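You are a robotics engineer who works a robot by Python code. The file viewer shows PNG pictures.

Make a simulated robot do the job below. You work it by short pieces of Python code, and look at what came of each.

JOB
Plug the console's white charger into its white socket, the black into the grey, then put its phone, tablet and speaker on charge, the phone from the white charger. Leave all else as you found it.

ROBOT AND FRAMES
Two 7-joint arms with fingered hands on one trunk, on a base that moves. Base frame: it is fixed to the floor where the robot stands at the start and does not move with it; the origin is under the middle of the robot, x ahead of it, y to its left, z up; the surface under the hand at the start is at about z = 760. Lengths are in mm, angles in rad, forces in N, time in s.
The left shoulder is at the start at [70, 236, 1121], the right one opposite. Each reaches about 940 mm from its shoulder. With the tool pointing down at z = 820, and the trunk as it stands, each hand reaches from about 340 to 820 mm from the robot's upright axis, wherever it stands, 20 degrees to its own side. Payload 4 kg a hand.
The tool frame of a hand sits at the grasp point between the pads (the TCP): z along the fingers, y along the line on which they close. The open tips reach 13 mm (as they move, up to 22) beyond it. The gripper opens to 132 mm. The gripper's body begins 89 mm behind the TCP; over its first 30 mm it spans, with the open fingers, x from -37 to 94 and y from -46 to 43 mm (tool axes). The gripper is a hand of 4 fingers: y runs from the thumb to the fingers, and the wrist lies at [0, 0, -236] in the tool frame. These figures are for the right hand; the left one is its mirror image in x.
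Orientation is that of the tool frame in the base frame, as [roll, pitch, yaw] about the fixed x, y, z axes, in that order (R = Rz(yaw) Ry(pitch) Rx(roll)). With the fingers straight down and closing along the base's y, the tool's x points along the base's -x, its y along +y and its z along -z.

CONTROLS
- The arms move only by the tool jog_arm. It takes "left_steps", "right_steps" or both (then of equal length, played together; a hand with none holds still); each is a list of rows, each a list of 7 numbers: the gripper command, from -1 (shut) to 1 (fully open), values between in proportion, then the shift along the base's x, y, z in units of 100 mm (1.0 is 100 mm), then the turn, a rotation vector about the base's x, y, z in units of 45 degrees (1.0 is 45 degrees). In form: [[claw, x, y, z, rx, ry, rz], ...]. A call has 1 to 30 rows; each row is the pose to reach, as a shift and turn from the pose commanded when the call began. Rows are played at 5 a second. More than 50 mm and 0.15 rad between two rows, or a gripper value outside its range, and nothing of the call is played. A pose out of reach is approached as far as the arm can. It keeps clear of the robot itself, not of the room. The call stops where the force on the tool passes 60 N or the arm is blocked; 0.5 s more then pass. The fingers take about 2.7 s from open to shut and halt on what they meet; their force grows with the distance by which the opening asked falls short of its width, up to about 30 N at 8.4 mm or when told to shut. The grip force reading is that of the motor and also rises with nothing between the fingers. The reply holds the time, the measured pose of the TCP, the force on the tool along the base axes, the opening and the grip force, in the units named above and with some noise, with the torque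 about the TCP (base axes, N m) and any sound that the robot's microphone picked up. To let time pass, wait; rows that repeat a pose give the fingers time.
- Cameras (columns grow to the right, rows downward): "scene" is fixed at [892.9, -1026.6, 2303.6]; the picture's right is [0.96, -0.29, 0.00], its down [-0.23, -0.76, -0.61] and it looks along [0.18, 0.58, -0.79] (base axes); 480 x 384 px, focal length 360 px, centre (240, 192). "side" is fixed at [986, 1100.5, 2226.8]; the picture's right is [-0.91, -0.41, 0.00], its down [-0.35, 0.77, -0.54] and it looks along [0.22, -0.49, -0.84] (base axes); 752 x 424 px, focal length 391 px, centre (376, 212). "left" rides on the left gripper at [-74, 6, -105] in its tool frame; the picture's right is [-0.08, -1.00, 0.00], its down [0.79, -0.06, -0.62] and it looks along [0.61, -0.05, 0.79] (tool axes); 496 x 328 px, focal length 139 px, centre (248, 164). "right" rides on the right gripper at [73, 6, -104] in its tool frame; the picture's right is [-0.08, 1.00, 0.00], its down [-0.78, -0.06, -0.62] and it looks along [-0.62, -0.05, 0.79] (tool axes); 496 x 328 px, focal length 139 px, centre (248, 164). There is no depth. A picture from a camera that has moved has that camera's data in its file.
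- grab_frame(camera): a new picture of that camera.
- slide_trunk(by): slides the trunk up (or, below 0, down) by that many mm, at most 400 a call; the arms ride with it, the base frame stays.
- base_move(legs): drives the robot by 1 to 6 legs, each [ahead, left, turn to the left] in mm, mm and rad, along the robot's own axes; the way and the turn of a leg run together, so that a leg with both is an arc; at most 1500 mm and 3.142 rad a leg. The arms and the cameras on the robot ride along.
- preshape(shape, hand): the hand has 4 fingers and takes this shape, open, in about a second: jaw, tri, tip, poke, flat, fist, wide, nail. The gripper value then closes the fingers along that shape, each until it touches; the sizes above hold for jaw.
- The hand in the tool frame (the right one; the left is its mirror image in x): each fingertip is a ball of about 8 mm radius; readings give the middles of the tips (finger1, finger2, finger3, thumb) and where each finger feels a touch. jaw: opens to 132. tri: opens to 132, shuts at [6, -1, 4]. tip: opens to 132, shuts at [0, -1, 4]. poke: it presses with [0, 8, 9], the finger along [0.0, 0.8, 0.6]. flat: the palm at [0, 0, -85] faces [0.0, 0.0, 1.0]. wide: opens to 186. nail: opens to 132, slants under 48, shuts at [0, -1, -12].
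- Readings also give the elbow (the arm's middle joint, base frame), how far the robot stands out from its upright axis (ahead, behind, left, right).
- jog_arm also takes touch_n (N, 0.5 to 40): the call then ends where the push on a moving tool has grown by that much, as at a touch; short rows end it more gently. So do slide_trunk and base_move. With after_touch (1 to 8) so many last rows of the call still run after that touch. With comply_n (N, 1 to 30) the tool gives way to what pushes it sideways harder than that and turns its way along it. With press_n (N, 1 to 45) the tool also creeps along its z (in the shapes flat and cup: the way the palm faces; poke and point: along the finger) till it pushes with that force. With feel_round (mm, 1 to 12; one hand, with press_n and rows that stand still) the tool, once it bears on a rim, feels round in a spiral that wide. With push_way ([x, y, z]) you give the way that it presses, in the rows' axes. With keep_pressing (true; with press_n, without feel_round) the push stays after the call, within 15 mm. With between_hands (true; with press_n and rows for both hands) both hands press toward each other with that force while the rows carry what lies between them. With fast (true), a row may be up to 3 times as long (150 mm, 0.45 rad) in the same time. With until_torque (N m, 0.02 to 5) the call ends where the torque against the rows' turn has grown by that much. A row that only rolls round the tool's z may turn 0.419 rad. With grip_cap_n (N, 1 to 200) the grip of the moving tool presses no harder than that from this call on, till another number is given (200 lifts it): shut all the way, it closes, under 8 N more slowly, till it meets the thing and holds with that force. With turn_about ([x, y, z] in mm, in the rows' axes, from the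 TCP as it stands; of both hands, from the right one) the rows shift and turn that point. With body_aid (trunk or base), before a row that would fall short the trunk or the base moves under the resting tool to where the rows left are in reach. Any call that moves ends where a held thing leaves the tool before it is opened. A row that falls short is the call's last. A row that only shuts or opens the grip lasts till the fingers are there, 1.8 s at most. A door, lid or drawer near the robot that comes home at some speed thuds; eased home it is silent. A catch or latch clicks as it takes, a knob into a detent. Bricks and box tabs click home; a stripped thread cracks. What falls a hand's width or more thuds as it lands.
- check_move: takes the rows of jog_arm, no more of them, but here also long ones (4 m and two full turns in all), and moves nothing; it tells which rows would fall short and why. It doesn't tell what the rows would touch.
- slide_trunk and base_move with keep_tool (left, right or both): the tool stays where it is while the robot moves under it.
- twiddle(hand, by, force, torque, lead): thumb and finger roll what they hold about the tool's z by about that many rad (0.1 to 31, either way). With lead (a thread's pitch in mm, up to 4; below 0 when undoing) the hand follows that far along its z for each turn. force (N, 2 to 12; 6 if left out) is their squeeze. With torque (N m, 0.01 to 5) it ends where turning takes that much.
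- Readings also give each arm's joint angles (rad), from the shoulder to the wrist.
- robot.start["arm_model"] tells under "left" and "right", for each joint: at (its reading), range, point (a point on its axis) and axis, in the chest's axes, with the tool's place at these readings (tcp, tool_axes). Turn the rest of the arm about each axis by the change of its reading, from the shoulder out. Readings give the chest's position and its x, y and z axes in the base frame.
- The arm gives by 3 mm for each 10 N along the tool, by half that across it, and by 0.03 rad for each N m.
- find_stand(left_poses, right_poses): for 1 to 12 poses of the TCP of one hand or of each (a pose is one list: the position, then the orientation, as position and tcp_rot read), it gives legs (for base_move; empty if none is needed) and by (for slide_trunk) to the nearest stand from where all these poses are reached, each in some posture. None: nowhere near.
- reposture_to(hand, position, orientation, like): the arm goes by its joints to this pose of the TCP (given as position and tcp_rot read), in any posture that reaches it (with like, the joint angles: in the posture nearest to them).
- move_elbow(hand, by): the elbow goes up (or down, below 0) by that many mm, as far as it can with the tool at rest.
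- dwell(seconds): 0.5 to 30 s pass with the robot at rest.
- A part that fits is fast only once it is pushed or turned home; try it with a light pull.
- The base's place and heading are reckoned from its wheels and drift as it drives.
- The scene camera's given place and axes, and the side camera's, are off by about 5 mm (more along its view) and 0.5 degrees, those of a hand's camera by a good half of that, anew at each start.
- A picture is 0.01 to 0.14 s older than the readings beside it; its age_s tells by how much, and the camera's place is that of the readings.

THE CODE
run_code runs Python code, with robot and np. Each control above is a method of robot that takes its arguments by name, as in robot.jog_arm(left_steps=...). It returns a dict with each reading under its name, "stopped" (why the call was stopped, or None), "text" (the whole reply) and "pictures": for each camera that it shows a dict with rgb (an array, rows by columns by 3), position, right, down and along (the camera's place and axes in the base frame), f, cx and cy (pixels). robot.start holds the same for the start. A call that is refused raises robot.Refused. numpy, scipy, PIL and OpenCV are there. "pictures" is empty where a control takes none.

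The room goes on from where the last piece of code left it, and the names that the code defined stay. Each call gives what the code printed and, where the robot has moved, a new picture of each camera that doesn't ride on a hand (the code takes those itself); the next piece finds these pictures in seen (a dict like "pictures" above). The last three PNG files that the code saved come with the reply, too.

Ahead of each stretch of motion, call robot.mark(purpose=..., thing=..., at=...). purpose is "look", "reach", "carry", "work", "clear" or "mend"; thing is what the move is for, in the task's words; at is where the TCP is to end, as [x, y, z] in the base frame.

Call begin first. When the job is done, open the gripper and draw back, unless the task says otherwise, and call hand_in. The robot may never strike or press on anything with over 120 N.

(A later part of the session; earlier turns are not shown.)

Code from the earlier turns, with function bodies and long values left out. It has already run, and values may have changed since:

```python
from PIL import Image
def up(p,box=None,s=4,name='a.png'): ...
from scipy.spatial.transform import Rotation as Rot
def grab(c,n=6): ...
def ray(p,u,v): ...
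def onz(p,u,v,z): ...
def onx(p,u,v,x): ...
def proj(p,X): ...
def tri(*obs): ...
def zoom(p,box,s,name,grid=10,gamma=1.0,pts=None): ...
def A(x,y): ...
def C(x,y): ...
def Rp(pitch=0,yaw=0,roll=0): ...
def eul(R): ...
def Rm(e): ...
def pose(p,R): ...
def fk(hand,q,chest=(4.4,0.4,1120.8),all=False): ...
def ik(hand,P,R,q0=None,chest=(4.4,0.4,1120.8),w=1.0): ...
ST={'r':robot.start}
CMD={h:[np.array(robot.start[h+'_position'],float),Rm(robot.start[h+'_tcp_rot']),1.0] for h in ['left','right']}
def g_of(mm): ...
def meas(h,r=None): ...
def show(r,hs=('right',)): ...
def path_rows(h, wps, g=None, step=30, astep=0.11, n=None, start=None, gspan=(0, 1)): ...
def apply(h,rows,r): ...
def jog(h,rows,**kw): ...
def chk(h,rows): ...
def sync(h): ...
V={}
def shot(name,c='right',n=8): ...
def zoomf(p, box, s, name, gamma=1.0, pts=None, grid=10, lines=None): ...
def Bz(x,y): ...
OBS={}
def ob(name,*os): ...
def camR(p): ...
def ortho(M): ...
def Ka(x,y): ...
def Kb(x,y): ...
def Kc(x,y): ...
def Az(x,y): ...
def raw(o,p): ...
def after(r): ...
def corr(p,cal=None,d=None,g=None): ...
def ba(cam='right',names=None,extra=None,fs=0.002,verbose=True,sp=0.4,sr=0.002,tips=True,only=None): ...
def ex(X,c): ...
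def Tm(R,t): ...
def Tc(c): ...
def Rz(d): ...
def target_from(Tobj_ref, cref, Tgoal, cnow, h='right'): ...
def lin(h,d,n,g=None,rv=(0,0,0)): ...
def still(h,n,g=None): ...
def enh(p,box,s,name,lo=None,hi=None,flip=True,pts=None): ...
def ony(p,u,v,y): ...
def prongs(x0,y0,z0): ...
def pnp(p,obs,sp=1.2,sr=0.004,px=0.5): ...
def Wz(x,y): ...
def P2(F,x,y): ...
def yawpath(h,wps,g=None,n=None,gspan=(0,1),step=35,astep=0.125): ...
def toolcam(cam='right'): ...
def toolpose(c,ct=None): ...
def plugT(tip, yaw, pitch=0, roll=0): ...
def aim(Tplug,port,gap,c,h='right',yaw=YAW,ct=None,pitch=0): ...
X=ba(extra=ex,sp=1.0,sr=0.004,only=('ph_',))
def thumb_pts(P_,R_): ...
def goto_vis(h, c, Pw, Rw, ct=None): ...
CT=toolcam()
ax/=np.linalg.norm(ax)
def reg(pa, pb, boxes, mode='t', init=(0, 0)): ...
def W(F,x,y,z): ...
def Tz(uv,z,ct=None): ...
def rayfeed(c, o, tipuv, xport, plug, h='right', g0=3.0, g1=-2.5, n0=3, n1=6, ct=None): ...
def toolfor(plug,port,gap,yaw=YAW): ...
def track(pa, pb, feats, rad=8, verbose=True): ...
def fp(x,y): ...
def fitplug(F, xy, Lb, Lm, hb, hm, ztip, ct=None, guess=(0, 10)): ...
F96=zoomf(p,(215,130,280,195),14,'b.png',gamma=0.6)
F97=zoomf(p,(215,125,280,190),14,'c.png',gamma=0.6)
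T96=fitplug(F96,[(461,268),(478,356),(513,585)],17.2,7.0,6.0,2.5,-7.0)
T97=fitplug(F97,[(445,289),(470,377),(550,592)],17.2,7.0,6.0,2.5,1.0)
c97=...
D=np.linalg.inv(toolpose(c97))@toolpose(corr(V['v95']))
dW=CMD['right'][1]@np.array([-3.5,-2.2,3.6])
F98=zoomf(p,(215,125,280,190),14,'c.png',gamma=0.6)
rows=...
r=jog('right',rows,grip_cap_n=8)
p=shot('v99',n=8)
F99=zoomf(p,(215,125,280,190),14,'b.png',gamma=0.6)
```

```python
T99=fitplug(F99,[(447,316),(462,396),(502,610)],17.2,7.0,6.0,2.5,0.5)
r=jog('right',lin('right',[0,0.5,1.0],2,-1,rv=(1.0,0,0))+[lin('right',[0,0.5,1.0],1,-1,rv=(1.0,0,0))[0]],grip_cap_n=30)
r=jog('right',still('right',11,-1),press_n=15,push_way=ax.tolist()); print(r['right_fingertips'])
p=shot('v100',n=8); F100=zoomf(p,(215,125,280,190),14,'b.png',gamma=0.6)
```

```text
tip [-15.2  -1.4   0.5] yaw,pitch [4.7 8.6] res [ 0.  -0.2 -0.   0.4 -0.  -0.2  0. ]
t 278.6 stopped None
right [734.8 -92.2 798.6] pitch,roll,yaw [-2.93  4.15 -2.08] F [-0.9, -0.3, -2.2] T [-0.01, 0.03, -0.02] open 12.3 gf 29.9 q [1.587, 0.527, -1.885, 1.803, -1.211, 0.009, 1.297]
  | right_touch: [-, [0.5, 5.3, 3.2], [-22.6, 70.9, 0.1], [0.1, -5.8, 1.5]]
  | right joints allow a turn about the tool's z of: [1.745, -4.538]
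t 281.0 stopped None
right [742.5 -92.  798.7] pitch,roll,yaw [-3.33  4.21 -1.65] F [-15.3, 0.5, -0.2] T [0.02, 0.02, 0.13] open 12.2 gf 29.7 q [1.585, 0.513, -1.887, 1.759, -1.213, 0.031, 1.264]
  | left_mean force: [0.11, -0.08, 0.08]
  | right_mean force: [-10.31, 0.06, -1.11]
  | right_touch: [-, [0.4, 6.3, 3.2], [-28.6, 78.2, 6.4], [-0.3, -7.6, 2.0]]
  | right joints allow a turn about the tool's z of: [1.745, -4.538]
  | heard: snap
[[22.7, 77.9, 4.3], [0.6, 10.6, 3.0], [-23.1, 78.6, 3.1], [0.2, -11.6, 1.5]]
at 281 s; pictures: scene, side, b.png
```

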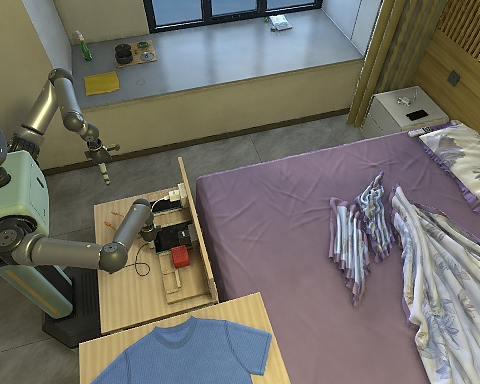

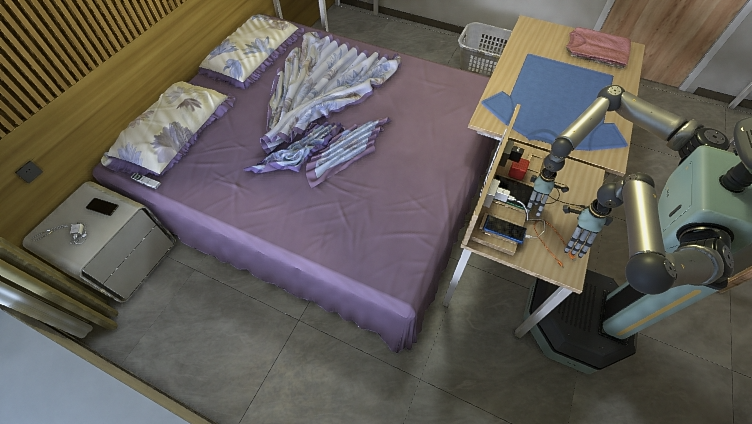

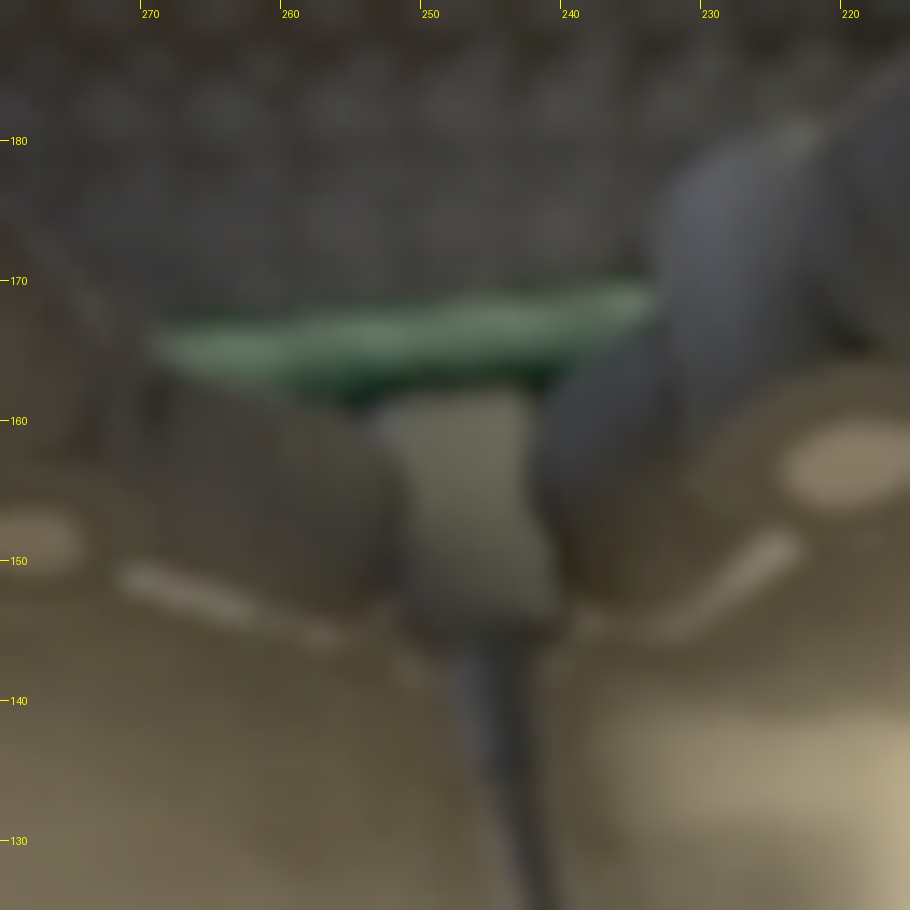

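```python
robot.mark(purpose='clear',thing="black cable's first plug, seated in the tablet",at=[730,-92,860])
P,R=meas('right'); CMD['right'][0]=P+ax*6.0; CMD['right'][1]=R
rows=[[-1,-0.035,0,0,0,0,0],[-1,-0.065,0,0,0,0,0],[g_of(18),-0.068,0,0,0,0,0],[g_of(28),-0.075,0,0.01,0,0,0],[g_of(30),-0.10,0,0.10,0,0,0],[g_of(30),-0.14,0,0.30,0,0,0],[g_of(30),-0.18,0,0.55,0,0,0],[g_of(30),-0.20,0,0.68,0,0,0]]
r=jog('right',rows)
p=shot('v101',n=8); Image.fromarray(p['rgb']).rotate(180).resize((992,656),Image.BICUBIC).save('a.png')
sd=grab('side',10); zoom(sd,(505,205,595,280),11,'b.png'); sc=grab('scene',10); zoom(sc,(95,195,175,245),12,'c.png')
```

```text
t 283.7 stopped None
right [729.3 -90.2 868.1] pitch,roll,yaw [-2.7   4.27 -2.01] F [0.3, -0.7, -0.4] T [0.0, -0.03, -0.01] open 29.5 gf 0.1 q [1.799, 0.538, -1.936, 1.916, -1.21, 0.161, 1.398]
  | right joints allow a turn about the tool's z of: [1.571, -4.538]
at 284 s; pictures: scene, side, a.png, b.png, c.png
```

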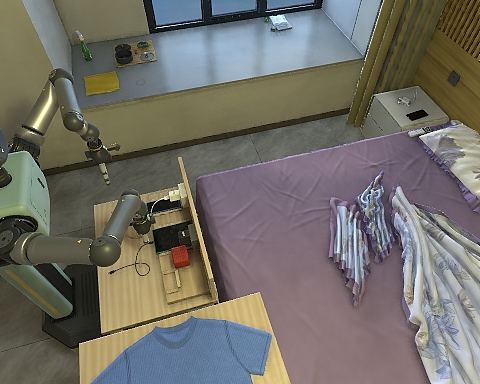

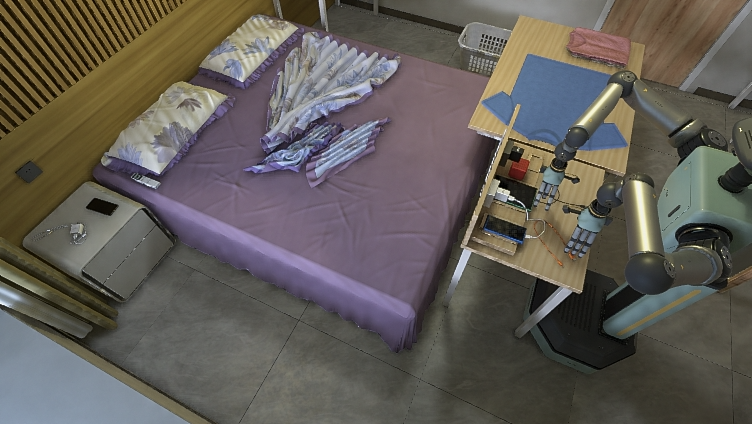

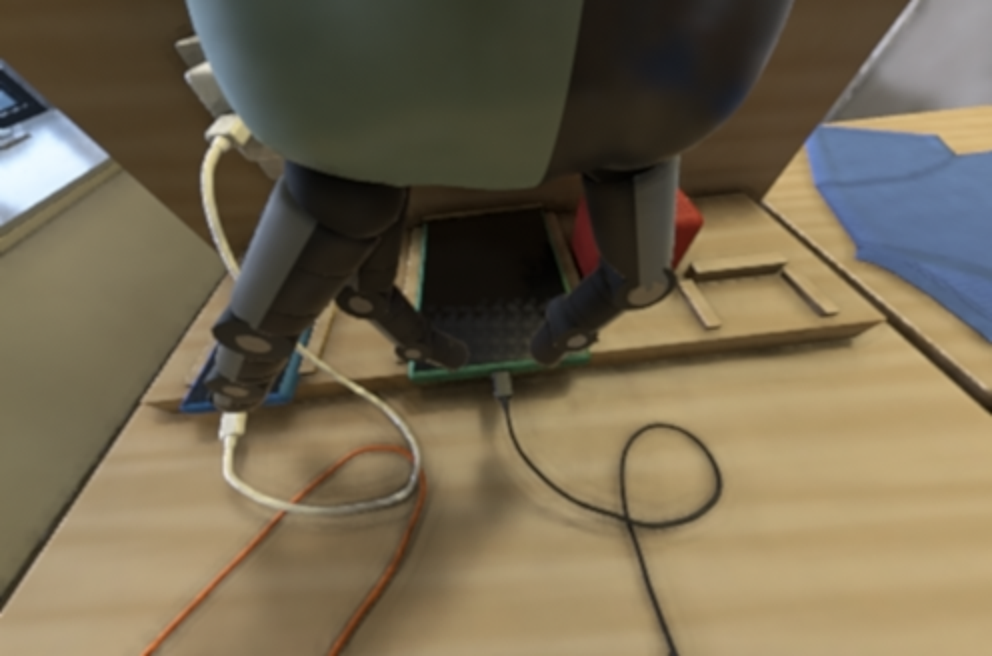

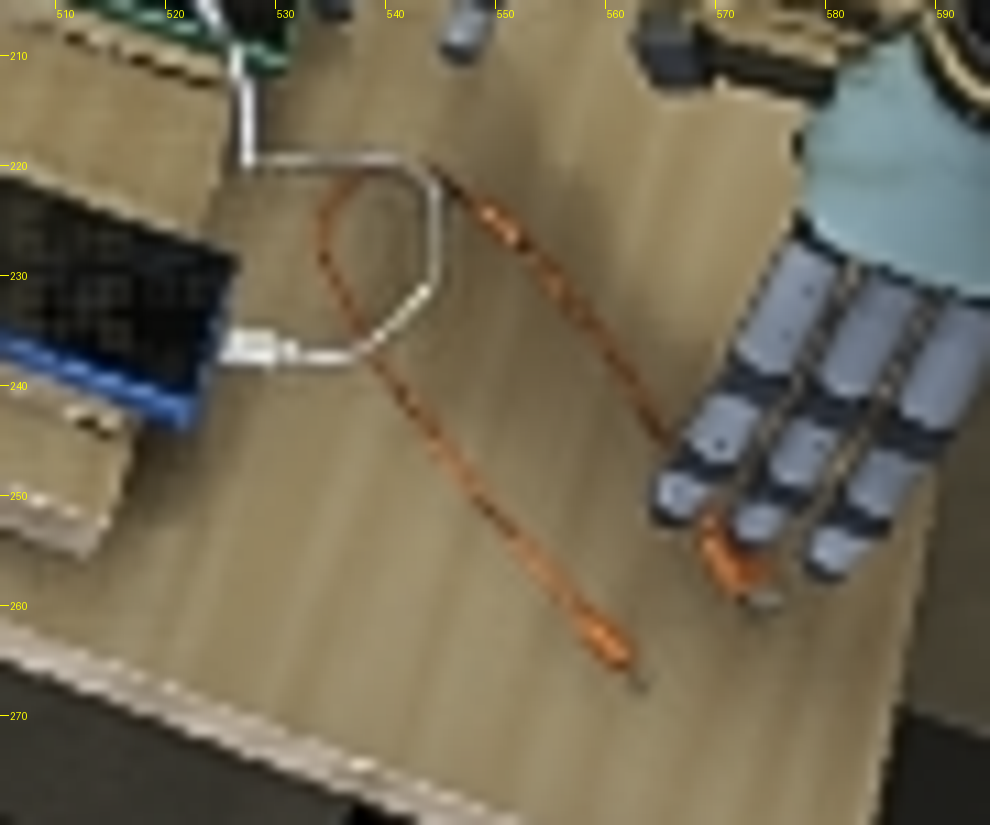

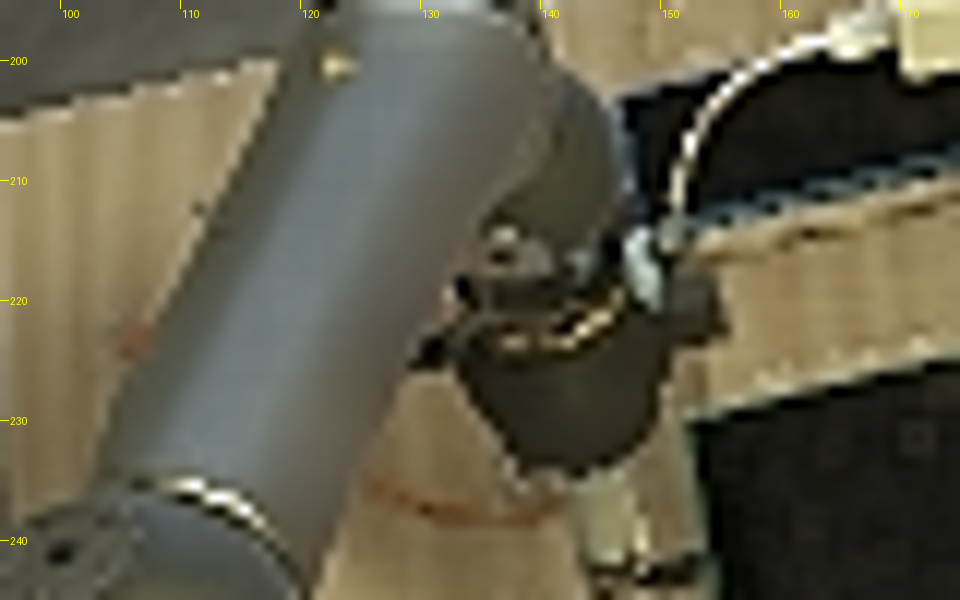

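```python
r=robot.preshape(shape='nail',hand='right'); ST['r']=r; CMD['right'][2]=1.0
sync('right'); sync('left')
wp=[([690,0,882],(8,60,3)),([628,118,838],(23,132,6)),([600,149,797],(27,148,7))]
rowsR=yawpath('right',wp,g=g_of(26),astep=0.135,gspan=(0,0.7)); N=len(rowsR)
rowsL=path_rows('left',[([575,390,1075],CMD['left'][1])],n=int(N*0.6)); rowsL+=[rowsL[-1]]*(N-len(rowsL))
print(N,np.max(np.linalg.norm(np.diff(np.array([[0]*7]+rowsR)[:,4:],axis=0),axis=1))*np.pi/4)
print(robot.check_move(left_steps=rowsL,right_steps=rowsR)['text'][:400])
wp2=wp+[([585,152,755],(27,148,7)),([600,120,850],(27,120,8)),([700,-100,870],(27,30,14)),([790,-220,805],(27,-1.2,17)),([872,-222,805],(27,-1.2,17))]
# long rows for the reach test only
P0,R_0,_=CMD['right']; rr=[]; prev=np.zeros(3)
for P_,a in wp2:
    rv=Rot.from_matrix(Rp(*a)@R_0.T).as_rotvec(); rr.append([-1,*((np.array(P_)-P0)/100),*(rv/(np.pi/4))])
print(robot.check_move(right_steps=rr)['text'][:400])
```

```text
24 0.12328183124953032
left hand would fall short: row 11, 12, 13, 14, 15, 16, 17, 18, 19, 20, 21, 22, 23, 24 (row 11: joint 1, 5 at its end (1 is at the shoulder); short by 11.0 mm and 0.0 rad; another posture of the arm reaches the last pose; with body_aid the robot looks for a place from which the rows are in reach)
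left fingertips at the last pose, as now bent (base frame): [[596.0, 464.0, 1071.0], [573.0, 464.0, 10
every row is in reach
right fingertips at the last pose, as now bent (base frame): [[847.0, -123.0, 835.0], [875.0, -150.0, 822.0], [889.0, -130.0, 854.0], [873.0, -286.0, 779.0]]
at 285 s; pictures: scene, side
```

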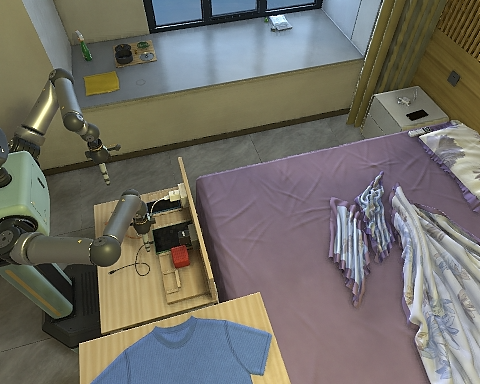

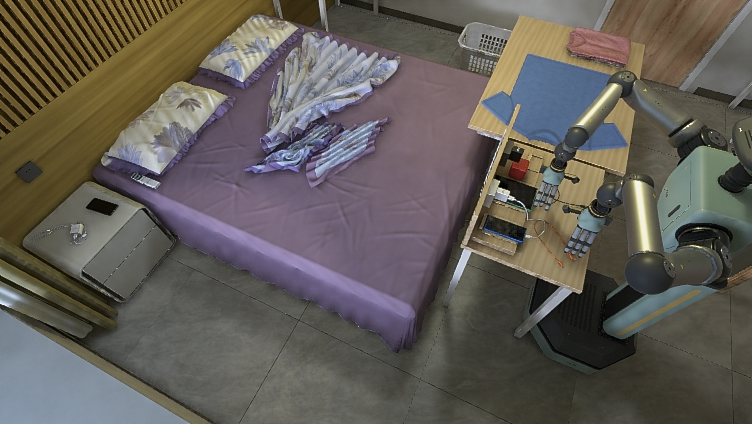

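```python
for tgt in ([630,390,1030],[640,380,1000],[650,360,1000]):
    rowsL=path_rows('left',[(tgt,CMD['left'][1])],n=int(N*0.6)); rowsL+=[rowsL[-1]]*(N-len(rowsL))
    t=robot.check_move(left_steps=rowsL,right_steps=rowsR)['text']; print(tgt,t[:120])
    if t.startswith('every'): break
assert t.startswith('every')
robot.mark(purpose='reach',thing="orange cable's barrel plug",at=[600,149,797])
r=robot.jog_arm(left_steps=rowsL,right_steps=rowsR); ST['r']=r; apply('left',rowsL,r); apply('right',rowsR,r); show(r,('left','right'))
p=shot('v102',n=10); Image.fromarray(p['rgb']).rotate(180).resize((992,656),Image.BICUBIC).save('a.png')
F102=zoomf(p,(205,95,295,185),10,'c.png',gamma=0.9)
```

```text
[630, 390, 1030] every row is in reach
left fingertips at the last pose, as now bent (base frame): [[651.0, 464.0, 1026.0], [628.0, 464.0
t 290.4 stopped None
left [ 629.7  390.3 1029.2] pitch,roll,yaw [-0.06 -0.03 -0.03] F [-0.8, -0.2, -0.2] T [0.01, 0.02, 0.0] open 131.8 gf 0.0 q [2.826, 1.14, -2.552, 2.286, -1.468, 0.459, -2.208]
right [599.4 149.2 795.6] pitch,roll,yaw [ 27.03   6.93 147.94] F [-0.3, -0.4, 0.2] T [0.0, -0.01, 0.01] open 25.6 gf 0.0 q [1.669, -0.106, -2.105, 1.543, -0.806, 0.55, -0.826]
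  | left joints allow a turn about the tool's z of: [0.0, 0.0]
  | right joints allow a turn about the tool's z of: [4.014, -2.618]
at 290 s; pictures: scene, side, a.png, c.png
```

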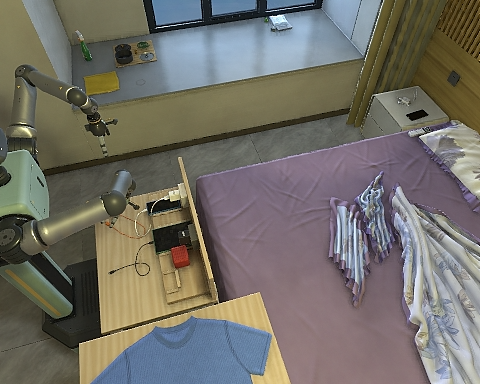

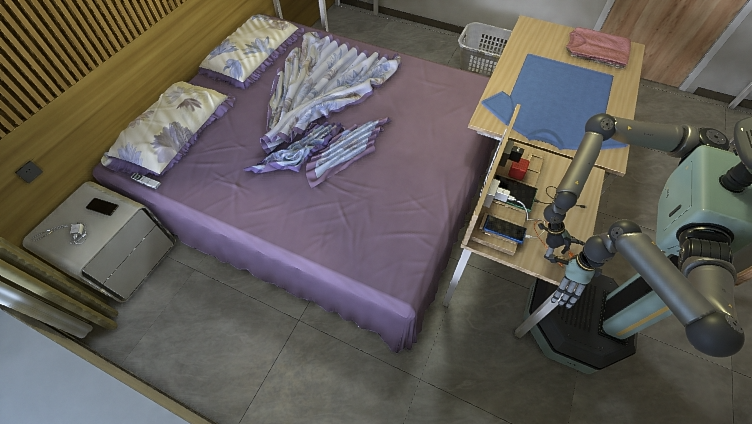

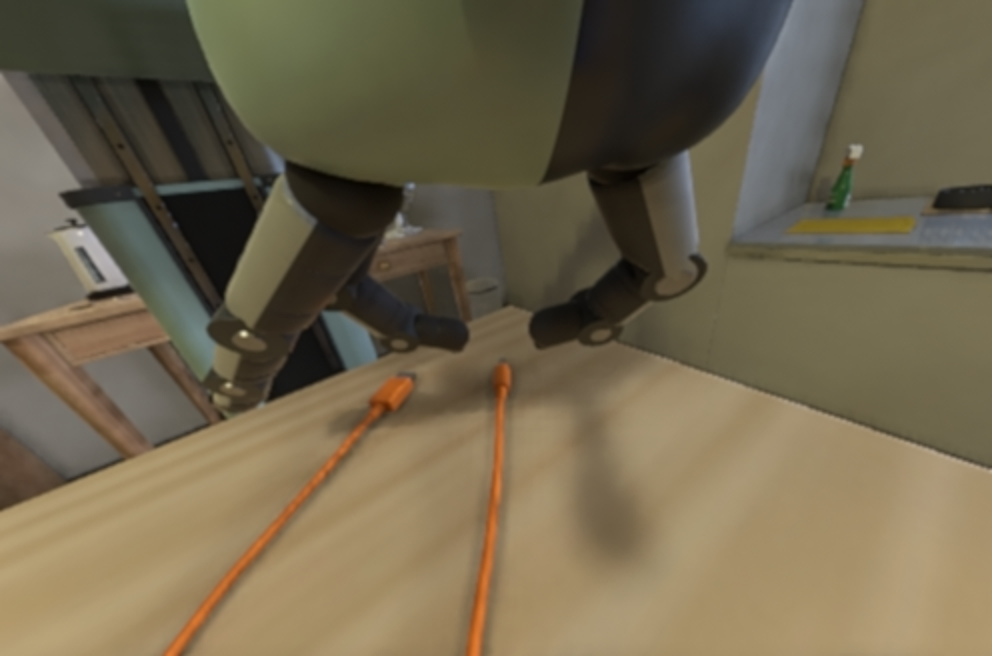

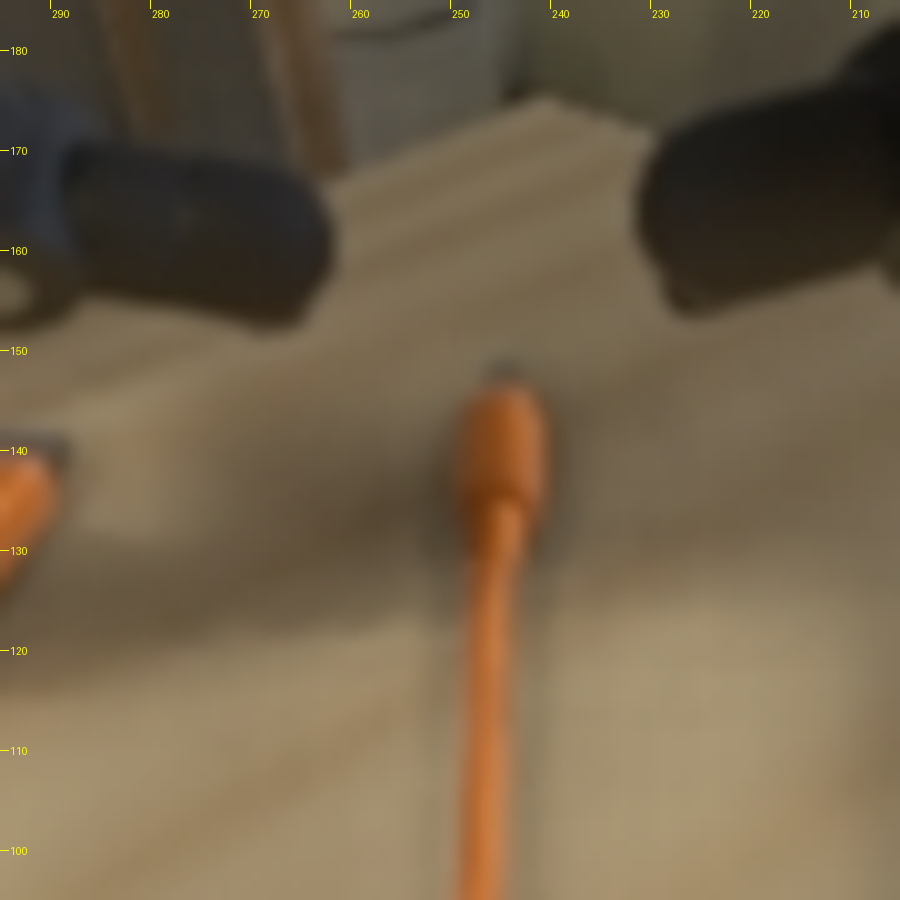

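```python
c=corr(V['v102']); print(toolpose(c)[:3,3].round(1))
Q={k:W(F102,*a) for k,a in dict(tipTop=(506,357,768),shTop=(506,386,770),reMid=(502,505,765.3),reBot=(498,552,760.6),L=(458,470,765.3),R=(548,465,765.3),c1=(497,600,763.5),c2=(489,720,762.8),c3=(480,890,762.8)).items()}
for k,v in Q.items(): print(k,v.round(1))
for a,b in [('tipTop','reMid'),('shTop','c1'),('c1','c3')]:
    d=Q[a]-Q[b]; print(a,b,np.linalg.norm(d[:2]).round(1),np.degrees(np.arctan2(d[1],d[0])).round(1))
# the side view from before
F91b=zoomf(V['v91'],(420,190,490,220),14,'b.png'); print(OBS['oStip'][0][0].get('P'))
```

```text
[599.2 148.9 796.4]
tipTop [570.3 170.7 768. ]
shTop [578.6 164.8 770. ]
reMid [591.5 153.6 765.3]
reBot [592.6 151.3 760.6]
L [582.3 154.  765.3]
R [589.5 161.8 765.3]
c1 [601.8 144.8 763.5]
c2 [613.8 134.7 762.8]
c3 [628.1 123.2 762.8]
tipTop reMid 27.2 141.1
shTop c1 30.7 139.3
c1 c3 34.1 140.6
[547.9   2.9 867.4]
at 290 s; pictures: b.png
```

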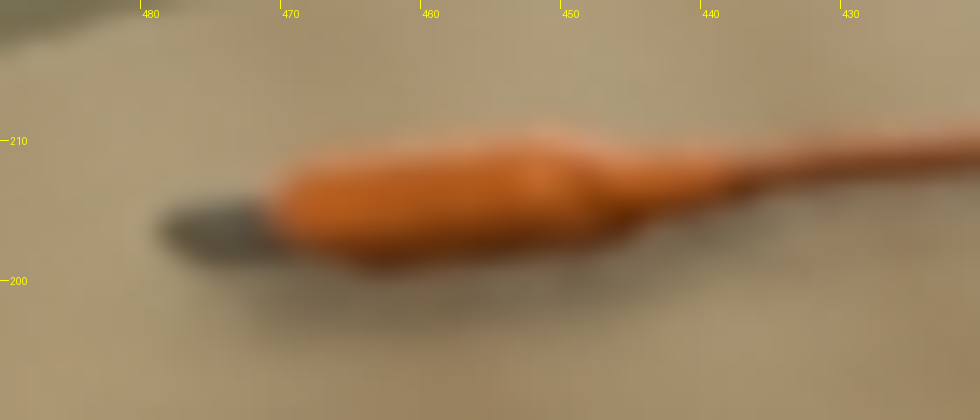

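```python
yw=140.5; u_=Rz(yw)[:,0]; pinch=np.array([578.6,164.8,772.5])-12.5*u_
Rw=Rp(27,yw,6); Pw=pinch-Rw@np.array([0,-2.0,-11.7])
Pt,Rt=goto_vis('right',c,Pw,Rw); print(Pt)
robot.mark(purpose='reach',thing="orange cable's barrel plug",at=Pt.round().tolist())
r=jog('right',path_rows('right',[(Pt,Rt)],g=g_of(18),n=6))
r=jog('right',still('right',4),press_n=3,push_way=[0,0,-1]); print(r['right_fingertips'])
p=shot('v103',n=8); F103=zoomf(p,(215,130,280,195),14,'c.png',gamma=0.8)
```

```text
[582.9364691  157.8365619  762.99872655]
t 291.9 stopped None
right [581.5 159.1 762.2] pitch,roll,yaw [ 26.8    5.92 140.81] F [-0.2, -0.2, -0.4] T [-0.04, -0.01, 0.01] open 16.7 gf 0.1 q [1.574, -0.08, -2.1, 1.585, -0.768, 0.391, -0.717]
  | right joints allow a turn about the tool's z of: [4.014, -2.618]
t 293.2 stopped None
right [582.3 159.  761.5] pitch,roll,yaw [ 26.79   5.81 140.87] F [1.1, 0.1, 3.5] T [-0.01, -0.03, -0.03] open 17.9 gf 0.1 q [1.573, -0.082, -2.101, 1.58, -0.766, 0.391, -0.721]
  | left_mean force: [-0.05, -0.04, -0.12]
  | right_mean force: [0.35, -0.02, 2.38]
  | right_touch: [[25.9, 96.7, -1.3], -, -, [5.9, -19.9, -4.0]]
  | right joints allow a turn about the tool's z of: [4.014, -2.618]
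[[23.1, 96.8, -6.9], [0.3, 16.8, -11.6], [-23.0, 101.6, -9.3], [0.3, -18.3, -13.8]]
at 293 s; pictures: scene, side, c.png
```

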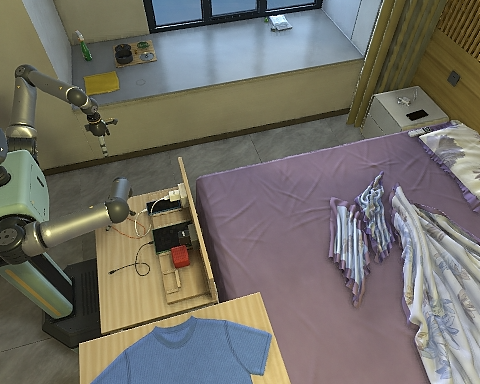

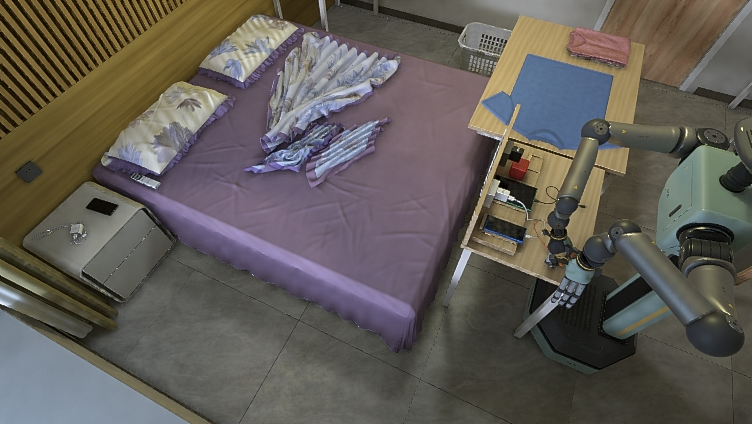

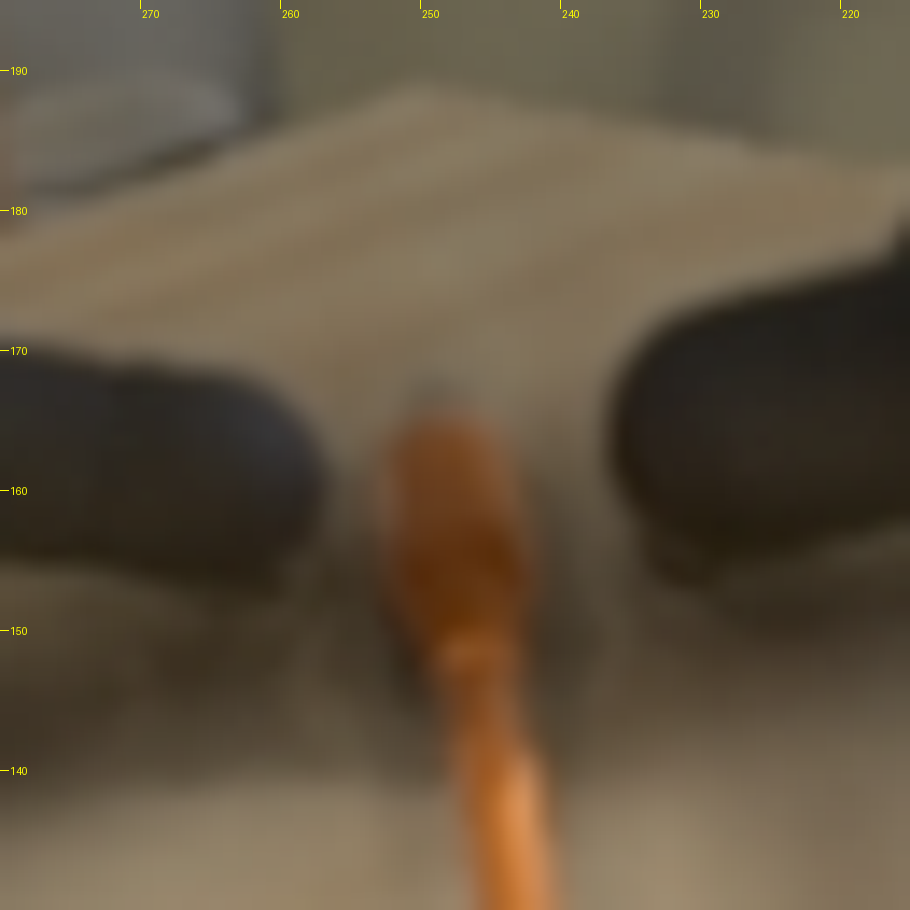

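```python
c=corr(V['v103']); sync('right')
sh=W(F103,437,410,770); print(sh.round(1),toolpose(c)[:3,3].round(1),W(F103,470,650,765.3).round(1),W(F103,515,890,763).round(1))
yw=141; u_=Rz(yw)[:,0]; pinch=np.array([578.6,164.8,771.5])-12.0*u_
Rw=Rp(0,yw,0.8); Pw=pinch-Rw@np.array([0,-1.8,-11.7])
Pt,Rt=goto_vis('right',c,Pw,Rw); print(Pt)
r=jog('right',path_rows('right',[((CMD['right'][0]+Pt)/2+[0,0,1.5],Rp(13.5,yw,3.6)),(Pt,Rt)],g=g_of(18),n=6,astep=0.13))
r=jog('right',still('right',4),press_n=4); print(r['right_fingertips'])
p=shot('v104',n=8); F104=zoomf(p,(215,135,280,200),14,'c.png',gamma=0.8)
```

```text
[579.7 161.7 770. ] [582.7 157.7 760.6] [598.5 146.2 765.3] [614.1 134.2 763. ]
[585.94537104 157.1765559  760.14587173]
t 294.9 stopped None
right [586.5 155.2 759.1] pitch,roll,yaw [  0.23   1.07 140.87] F [0.2, 0.0, -0.2] T [0.03, -0.01, 0.02] open 18.1 gf 0.1 q [1.595, -0.293, -2.044, 1.651, -1.094, -0.002, -0.522]
  | right joints allow a turn about the tool's z of: [3.665, -2.618]
t 296.1 stopped None
right [586.1 157.  756.6] pitch,roll,yaw [  0.23   0.72 140.76] F [-0.5, -0.5, 4.1] T [0.03, -0.05, -0.03] open 18.6 gf 0.0 q [1.593, -0.295, -2.046, 1.648, -1.091, -0.003, -0.524]
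  | left_mean force: [0.02, 0.26, 0.05]
  | right_mean force: [0.17, 0.03, 1.84]
  | right_touch: [-, [1.9, 15.2, -2.5], -, [0.0, -17.8, -2.6]]
  | right joints allow a turn about the tool's z of: [3.665, -2.618]
[[23.9, 103.0, -13.4], [0.3, 16.8, -11.6], [-23.0, 101.6, -9.3], [-0.4, -18.2, -13.2]]
at 296 s; pictures: scene, side, c.png
```

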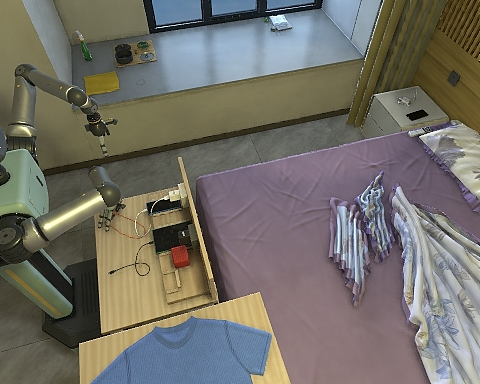

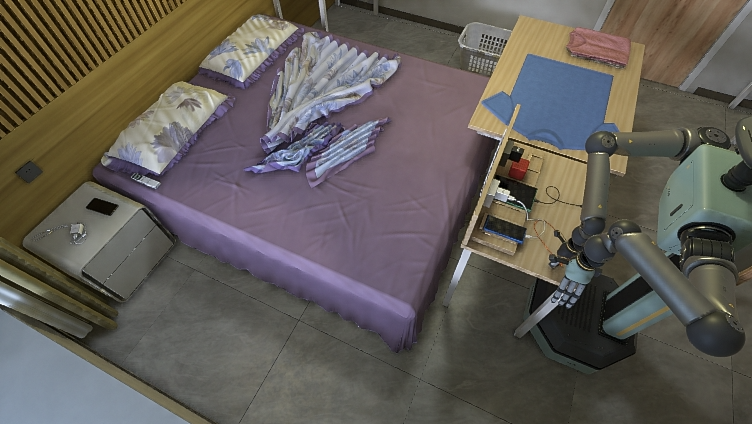

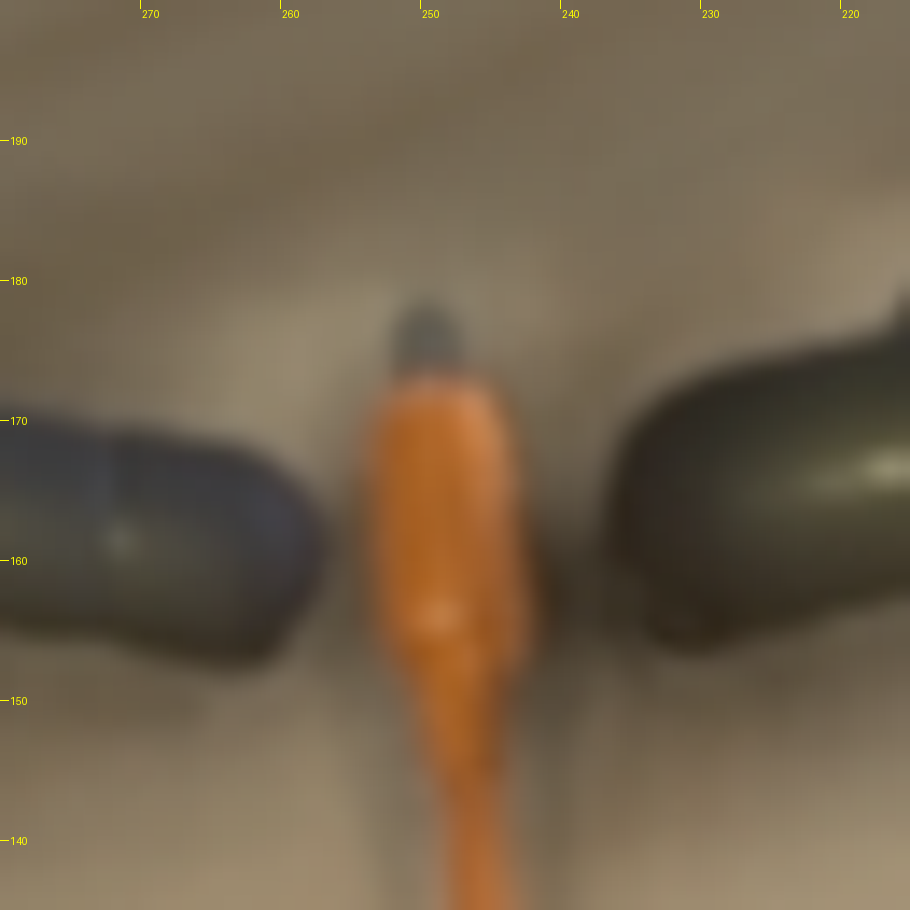

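```python
r=jog('right',still('right',2,-1),press_n=4,grip_cap_n=22); print(r['right_fingertips'])
p=shot('v105',n=6); F105=zoomf(p,(215,135,280,200),14,'b.png',gamma=0.8)
robot.mark(purpose='carry',thing="orange cable's barrel plug",at=[590,148,805])
P,R=meas('right'); CMD['right'][0]=P+[0,0,-1.3]; CMD['right'][1]=R
rows=path_rows('right',[(P+[0,0,10],R),(P+[4,-8,48],Rz(-8)@R)],g=-1,n=6)
r=jog('right',rows); print(r['right_fingertips'])
p=shot('v106',n=8); F106=zoomf(p,(215,135,280,200),14,'c.png',gamma=0.8)
```

```text
t 297.0 stopped None
right [585.6 156.7 756.5] pitch,roll,yaw [  0.23   0.72 140.76] F [-0.3, 0.2, 3.0] T [0.0, 0.0, 0.01] open 7.5 gf 19.1 q [1.592, -0.295, -2.046, 1.649, -1.091, -0.003, -0.522]
  | left_mean force: [0.14, -0.45, 0.24]
  | right_mean force: [0.04, 0.35, 3.93]
  | right_touch: [-, [-0.2, 7.7, -7.3], -, [-0.7, -9.1, -9.5]]
  | right joints allow a turn about the tool's z of: [3.665, -2.618]
[[23.9, 103.0, -13.4], [0.2, 9.7, -11.4], [-23.2, 99.7, -9.9], [0.0, -14.0, -13.2]]
t 298.6 stopped None
right [589.9 147.6 804.7] pitch,roll,yaw [  0.29   1.18 132.85] F [0.0, -0.6, -0.2] T [-0.01, -0.02, 0.0] open 4.2 gf 22.1 q [1.648, -0.229, -1.927, 1.733, -1.192, 0.031, -0.368]
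  | right_touch: [-, [0.2, 4.2, -8.5], -, [-0.5, -5.9, -8.7]]
  | right joints allow a turn about the tool's z of: [3.491, -2.443]
[[23.0, 79.8, 3.0], [-0.5, 9.1, -10.2], [-23.3, 86.0, 1.2], [-0.2, -12.9, -13.0]]
at 299 s; pictures: scene, side, b.png, c.png
```

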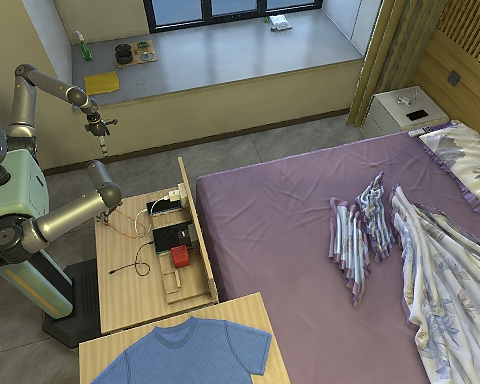

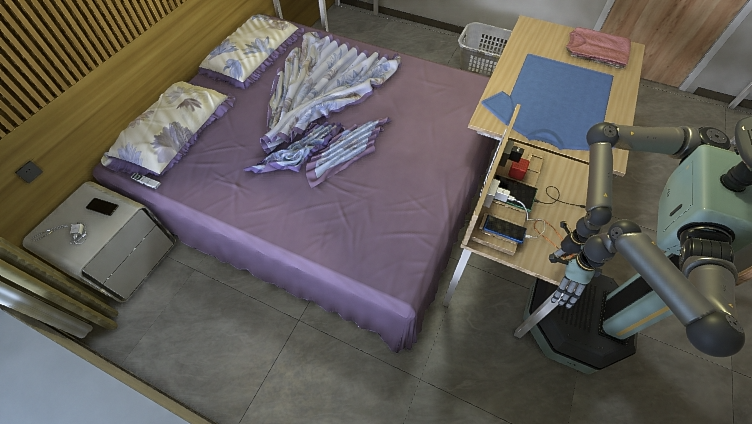

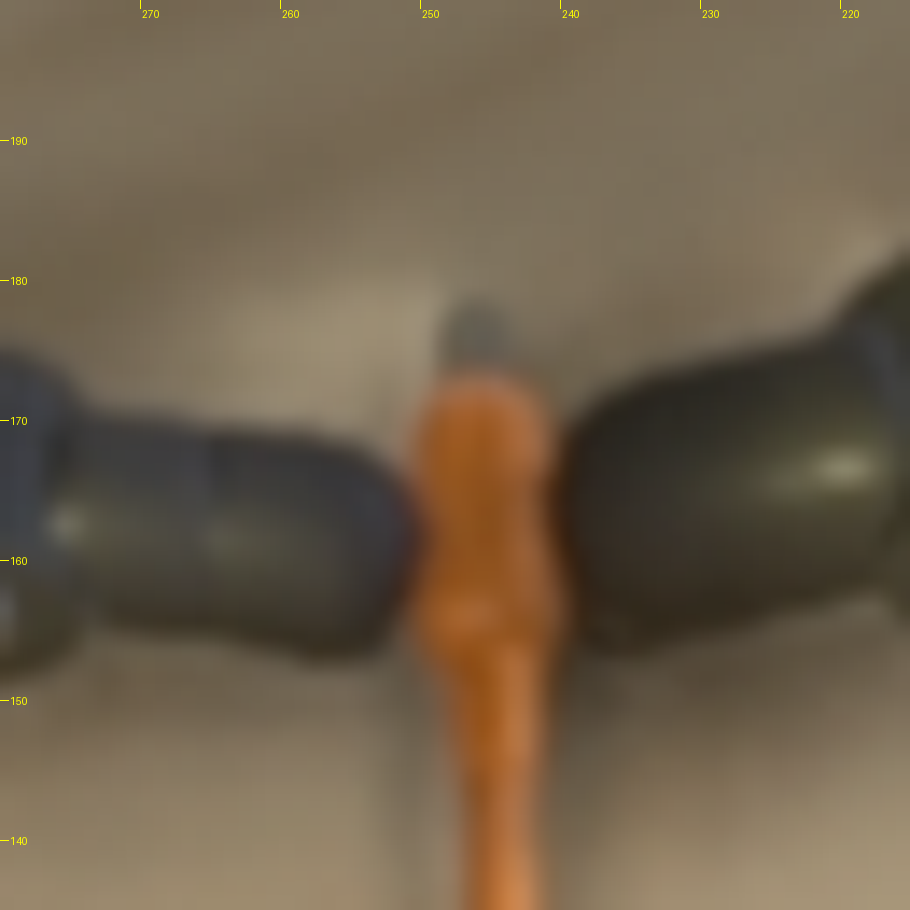

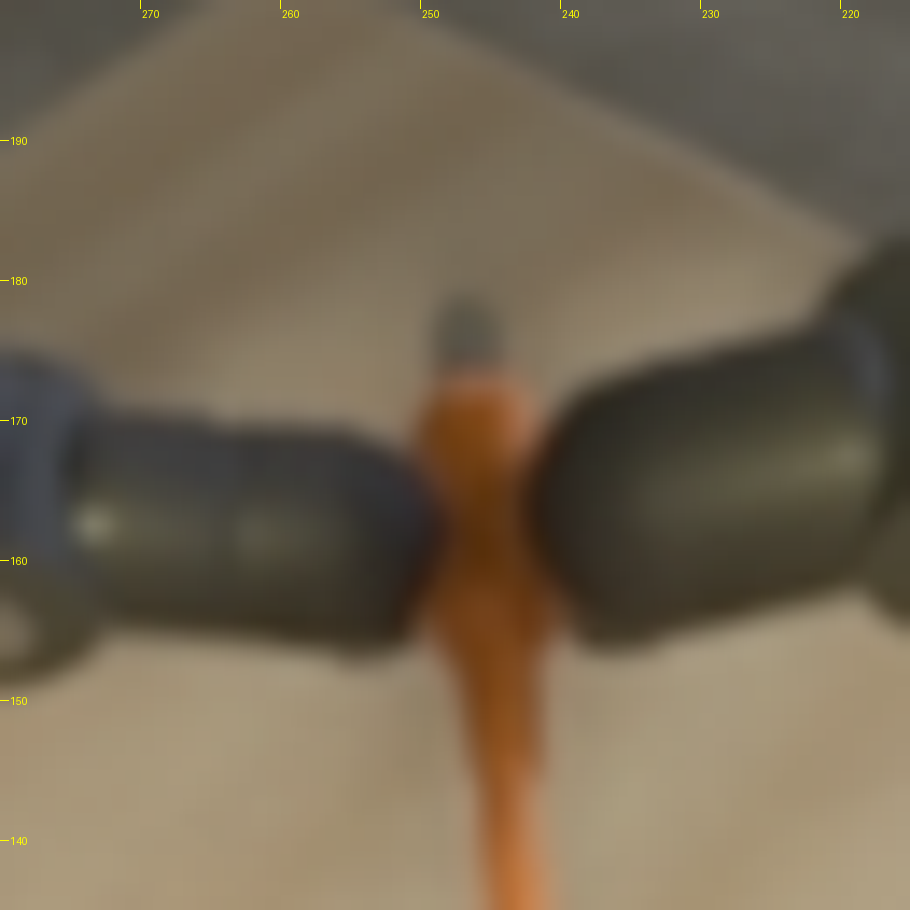

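```python
for nm,xy,z in [('tip',(465,295),-11.1),('sh',(470,372),-13.4),('sr',(515,790),-8.3)]: print(nm,Tz(F106(*xy)[1:],z).round(1))
PLUGO=plugT([-22.0,-3.1,-8.6],0,pitch=0.5)
sc=grab('scene',10); zoom(sc,(160,235,200,275),22,'a.png')
q=corr(V['v71']); Fs=zoomf(q,(40,95,150,170),9,'b.png',pts=[X['sp_port']])
q=corr(V['v87']); zoomf(q,(90,220,170,300),10,'c.png',pts=[X['sp_port']])
```

```text
tip [-21.6  -3.2 -11.1]
sh [-12.1  -2.8 -13.4]
sr [17.4 -3.2 -8.3]
at 299 s; pictures: a.png, b.png, c.png
```

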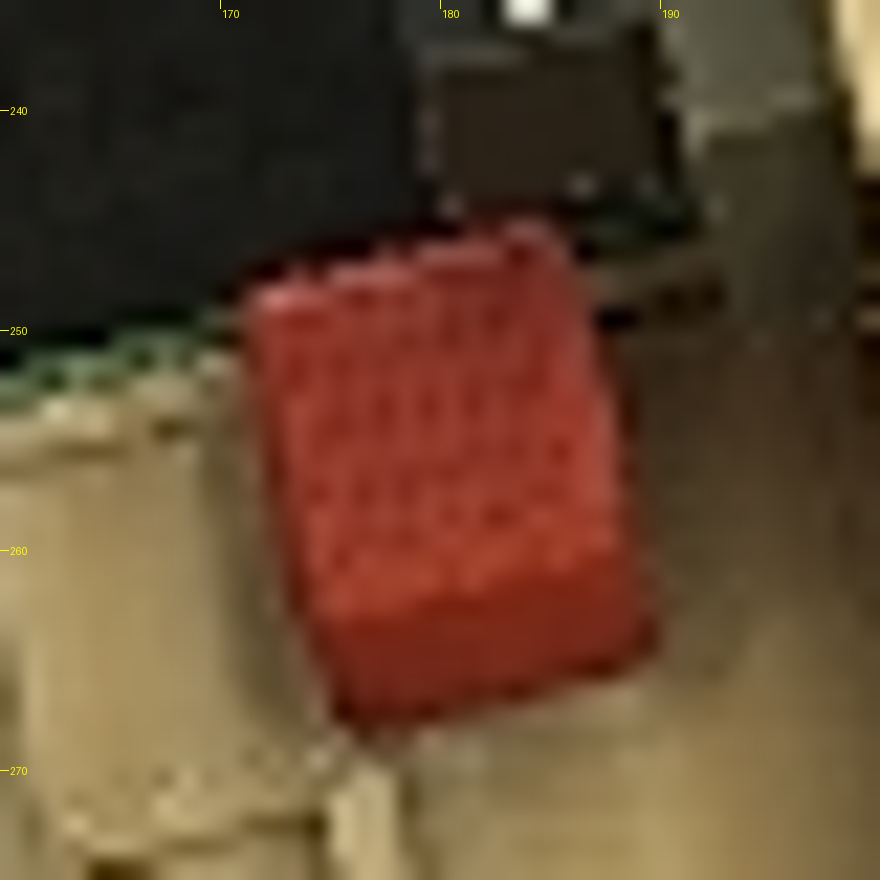

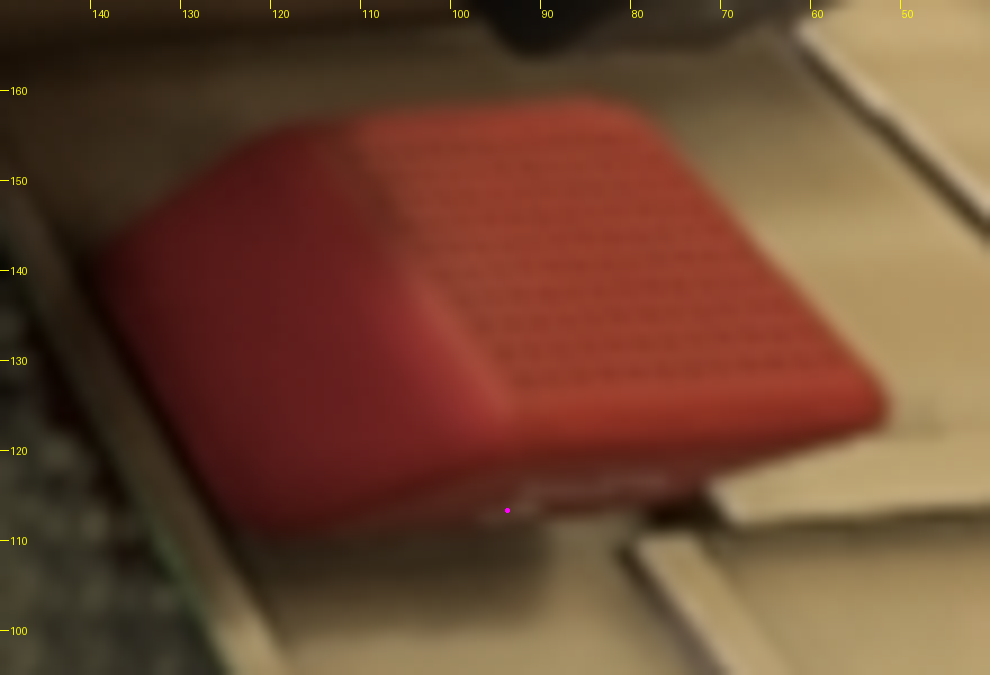

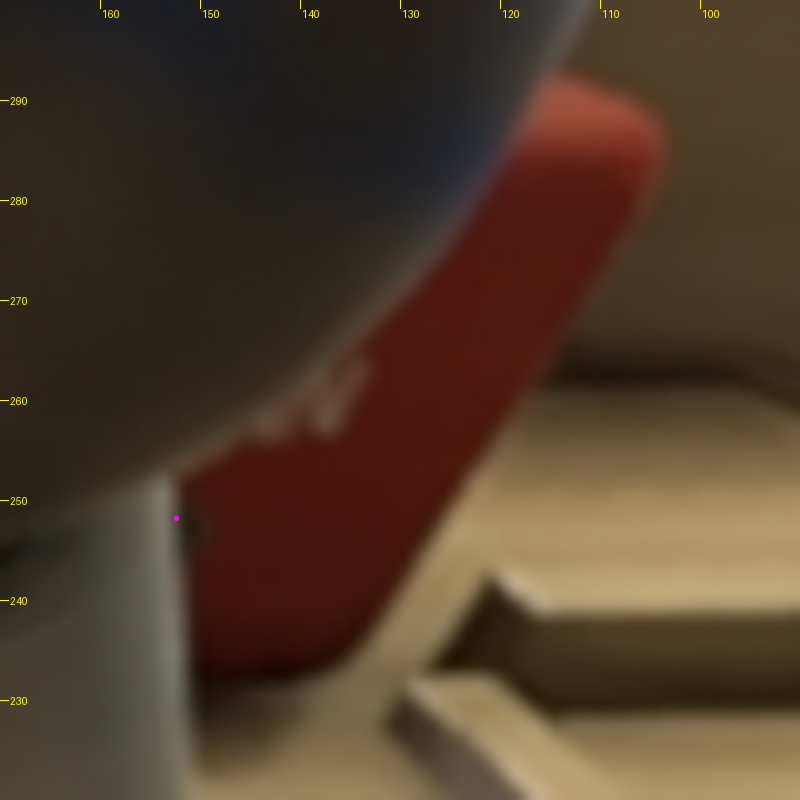

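```python
def Tx(uv,x):
    d=CT['along']+CT['right']*(uv[0]-248)/CT['f']+CT['down']*(uv[1]-164)/CT['f']; t=(x-CT['position'][0])/d[0]; return CT['position']+t*d
Fh=zoomf(V['v106'],(140,105,380,260),4.2,'a.png',gamma=0.6,grid=20)
q=corr(V['v87']); Fq=lambda x,y:(170-x/10,300-y/10)
b=onz(q,*Fq(560,712),786.5); print('backstop front bottom',b.round(1)); print('top front',onx(q,*Fq(548,613),b[0]).round(1))
zb=onx(q,*Fq(548,613),b[0])[2]; print('top rear',onz(q,*Fq(495,572),zb).round(1),'left bottom',onz(q,*Fq(428,668),786.5).round(1))
print('rail rear-left',onz(q,*Fq(410,680),791.5).round(1),onz(q,*Fq(497,677),791.5).round(1))
for nm,u,v in [('FL',171.2,248.3),('FR',174,263),('RR',188.5,260.2),('RL',185.3,244.8)]: print(nm,onz(sc,u,v,851).round(0))
```

```text
backstop front bottom [ 819.5 -286.6  786.5]
top front [ 819.5 -274.6  800.4]
top rear [ 832.4 -275.   800.4] left bottom [ 833.4 -275.4  786.5]
rail rear-left [ 819.9 -261.9  791.5] [ 820.2 -274.4  791.5]
FL [ 828. -175.  851.]
FR [ 827. -251.  851.]
RR [ 891. -256.  851.]
RL [ 893. -176.  851.]
at 299 s; pictures: a.png
```

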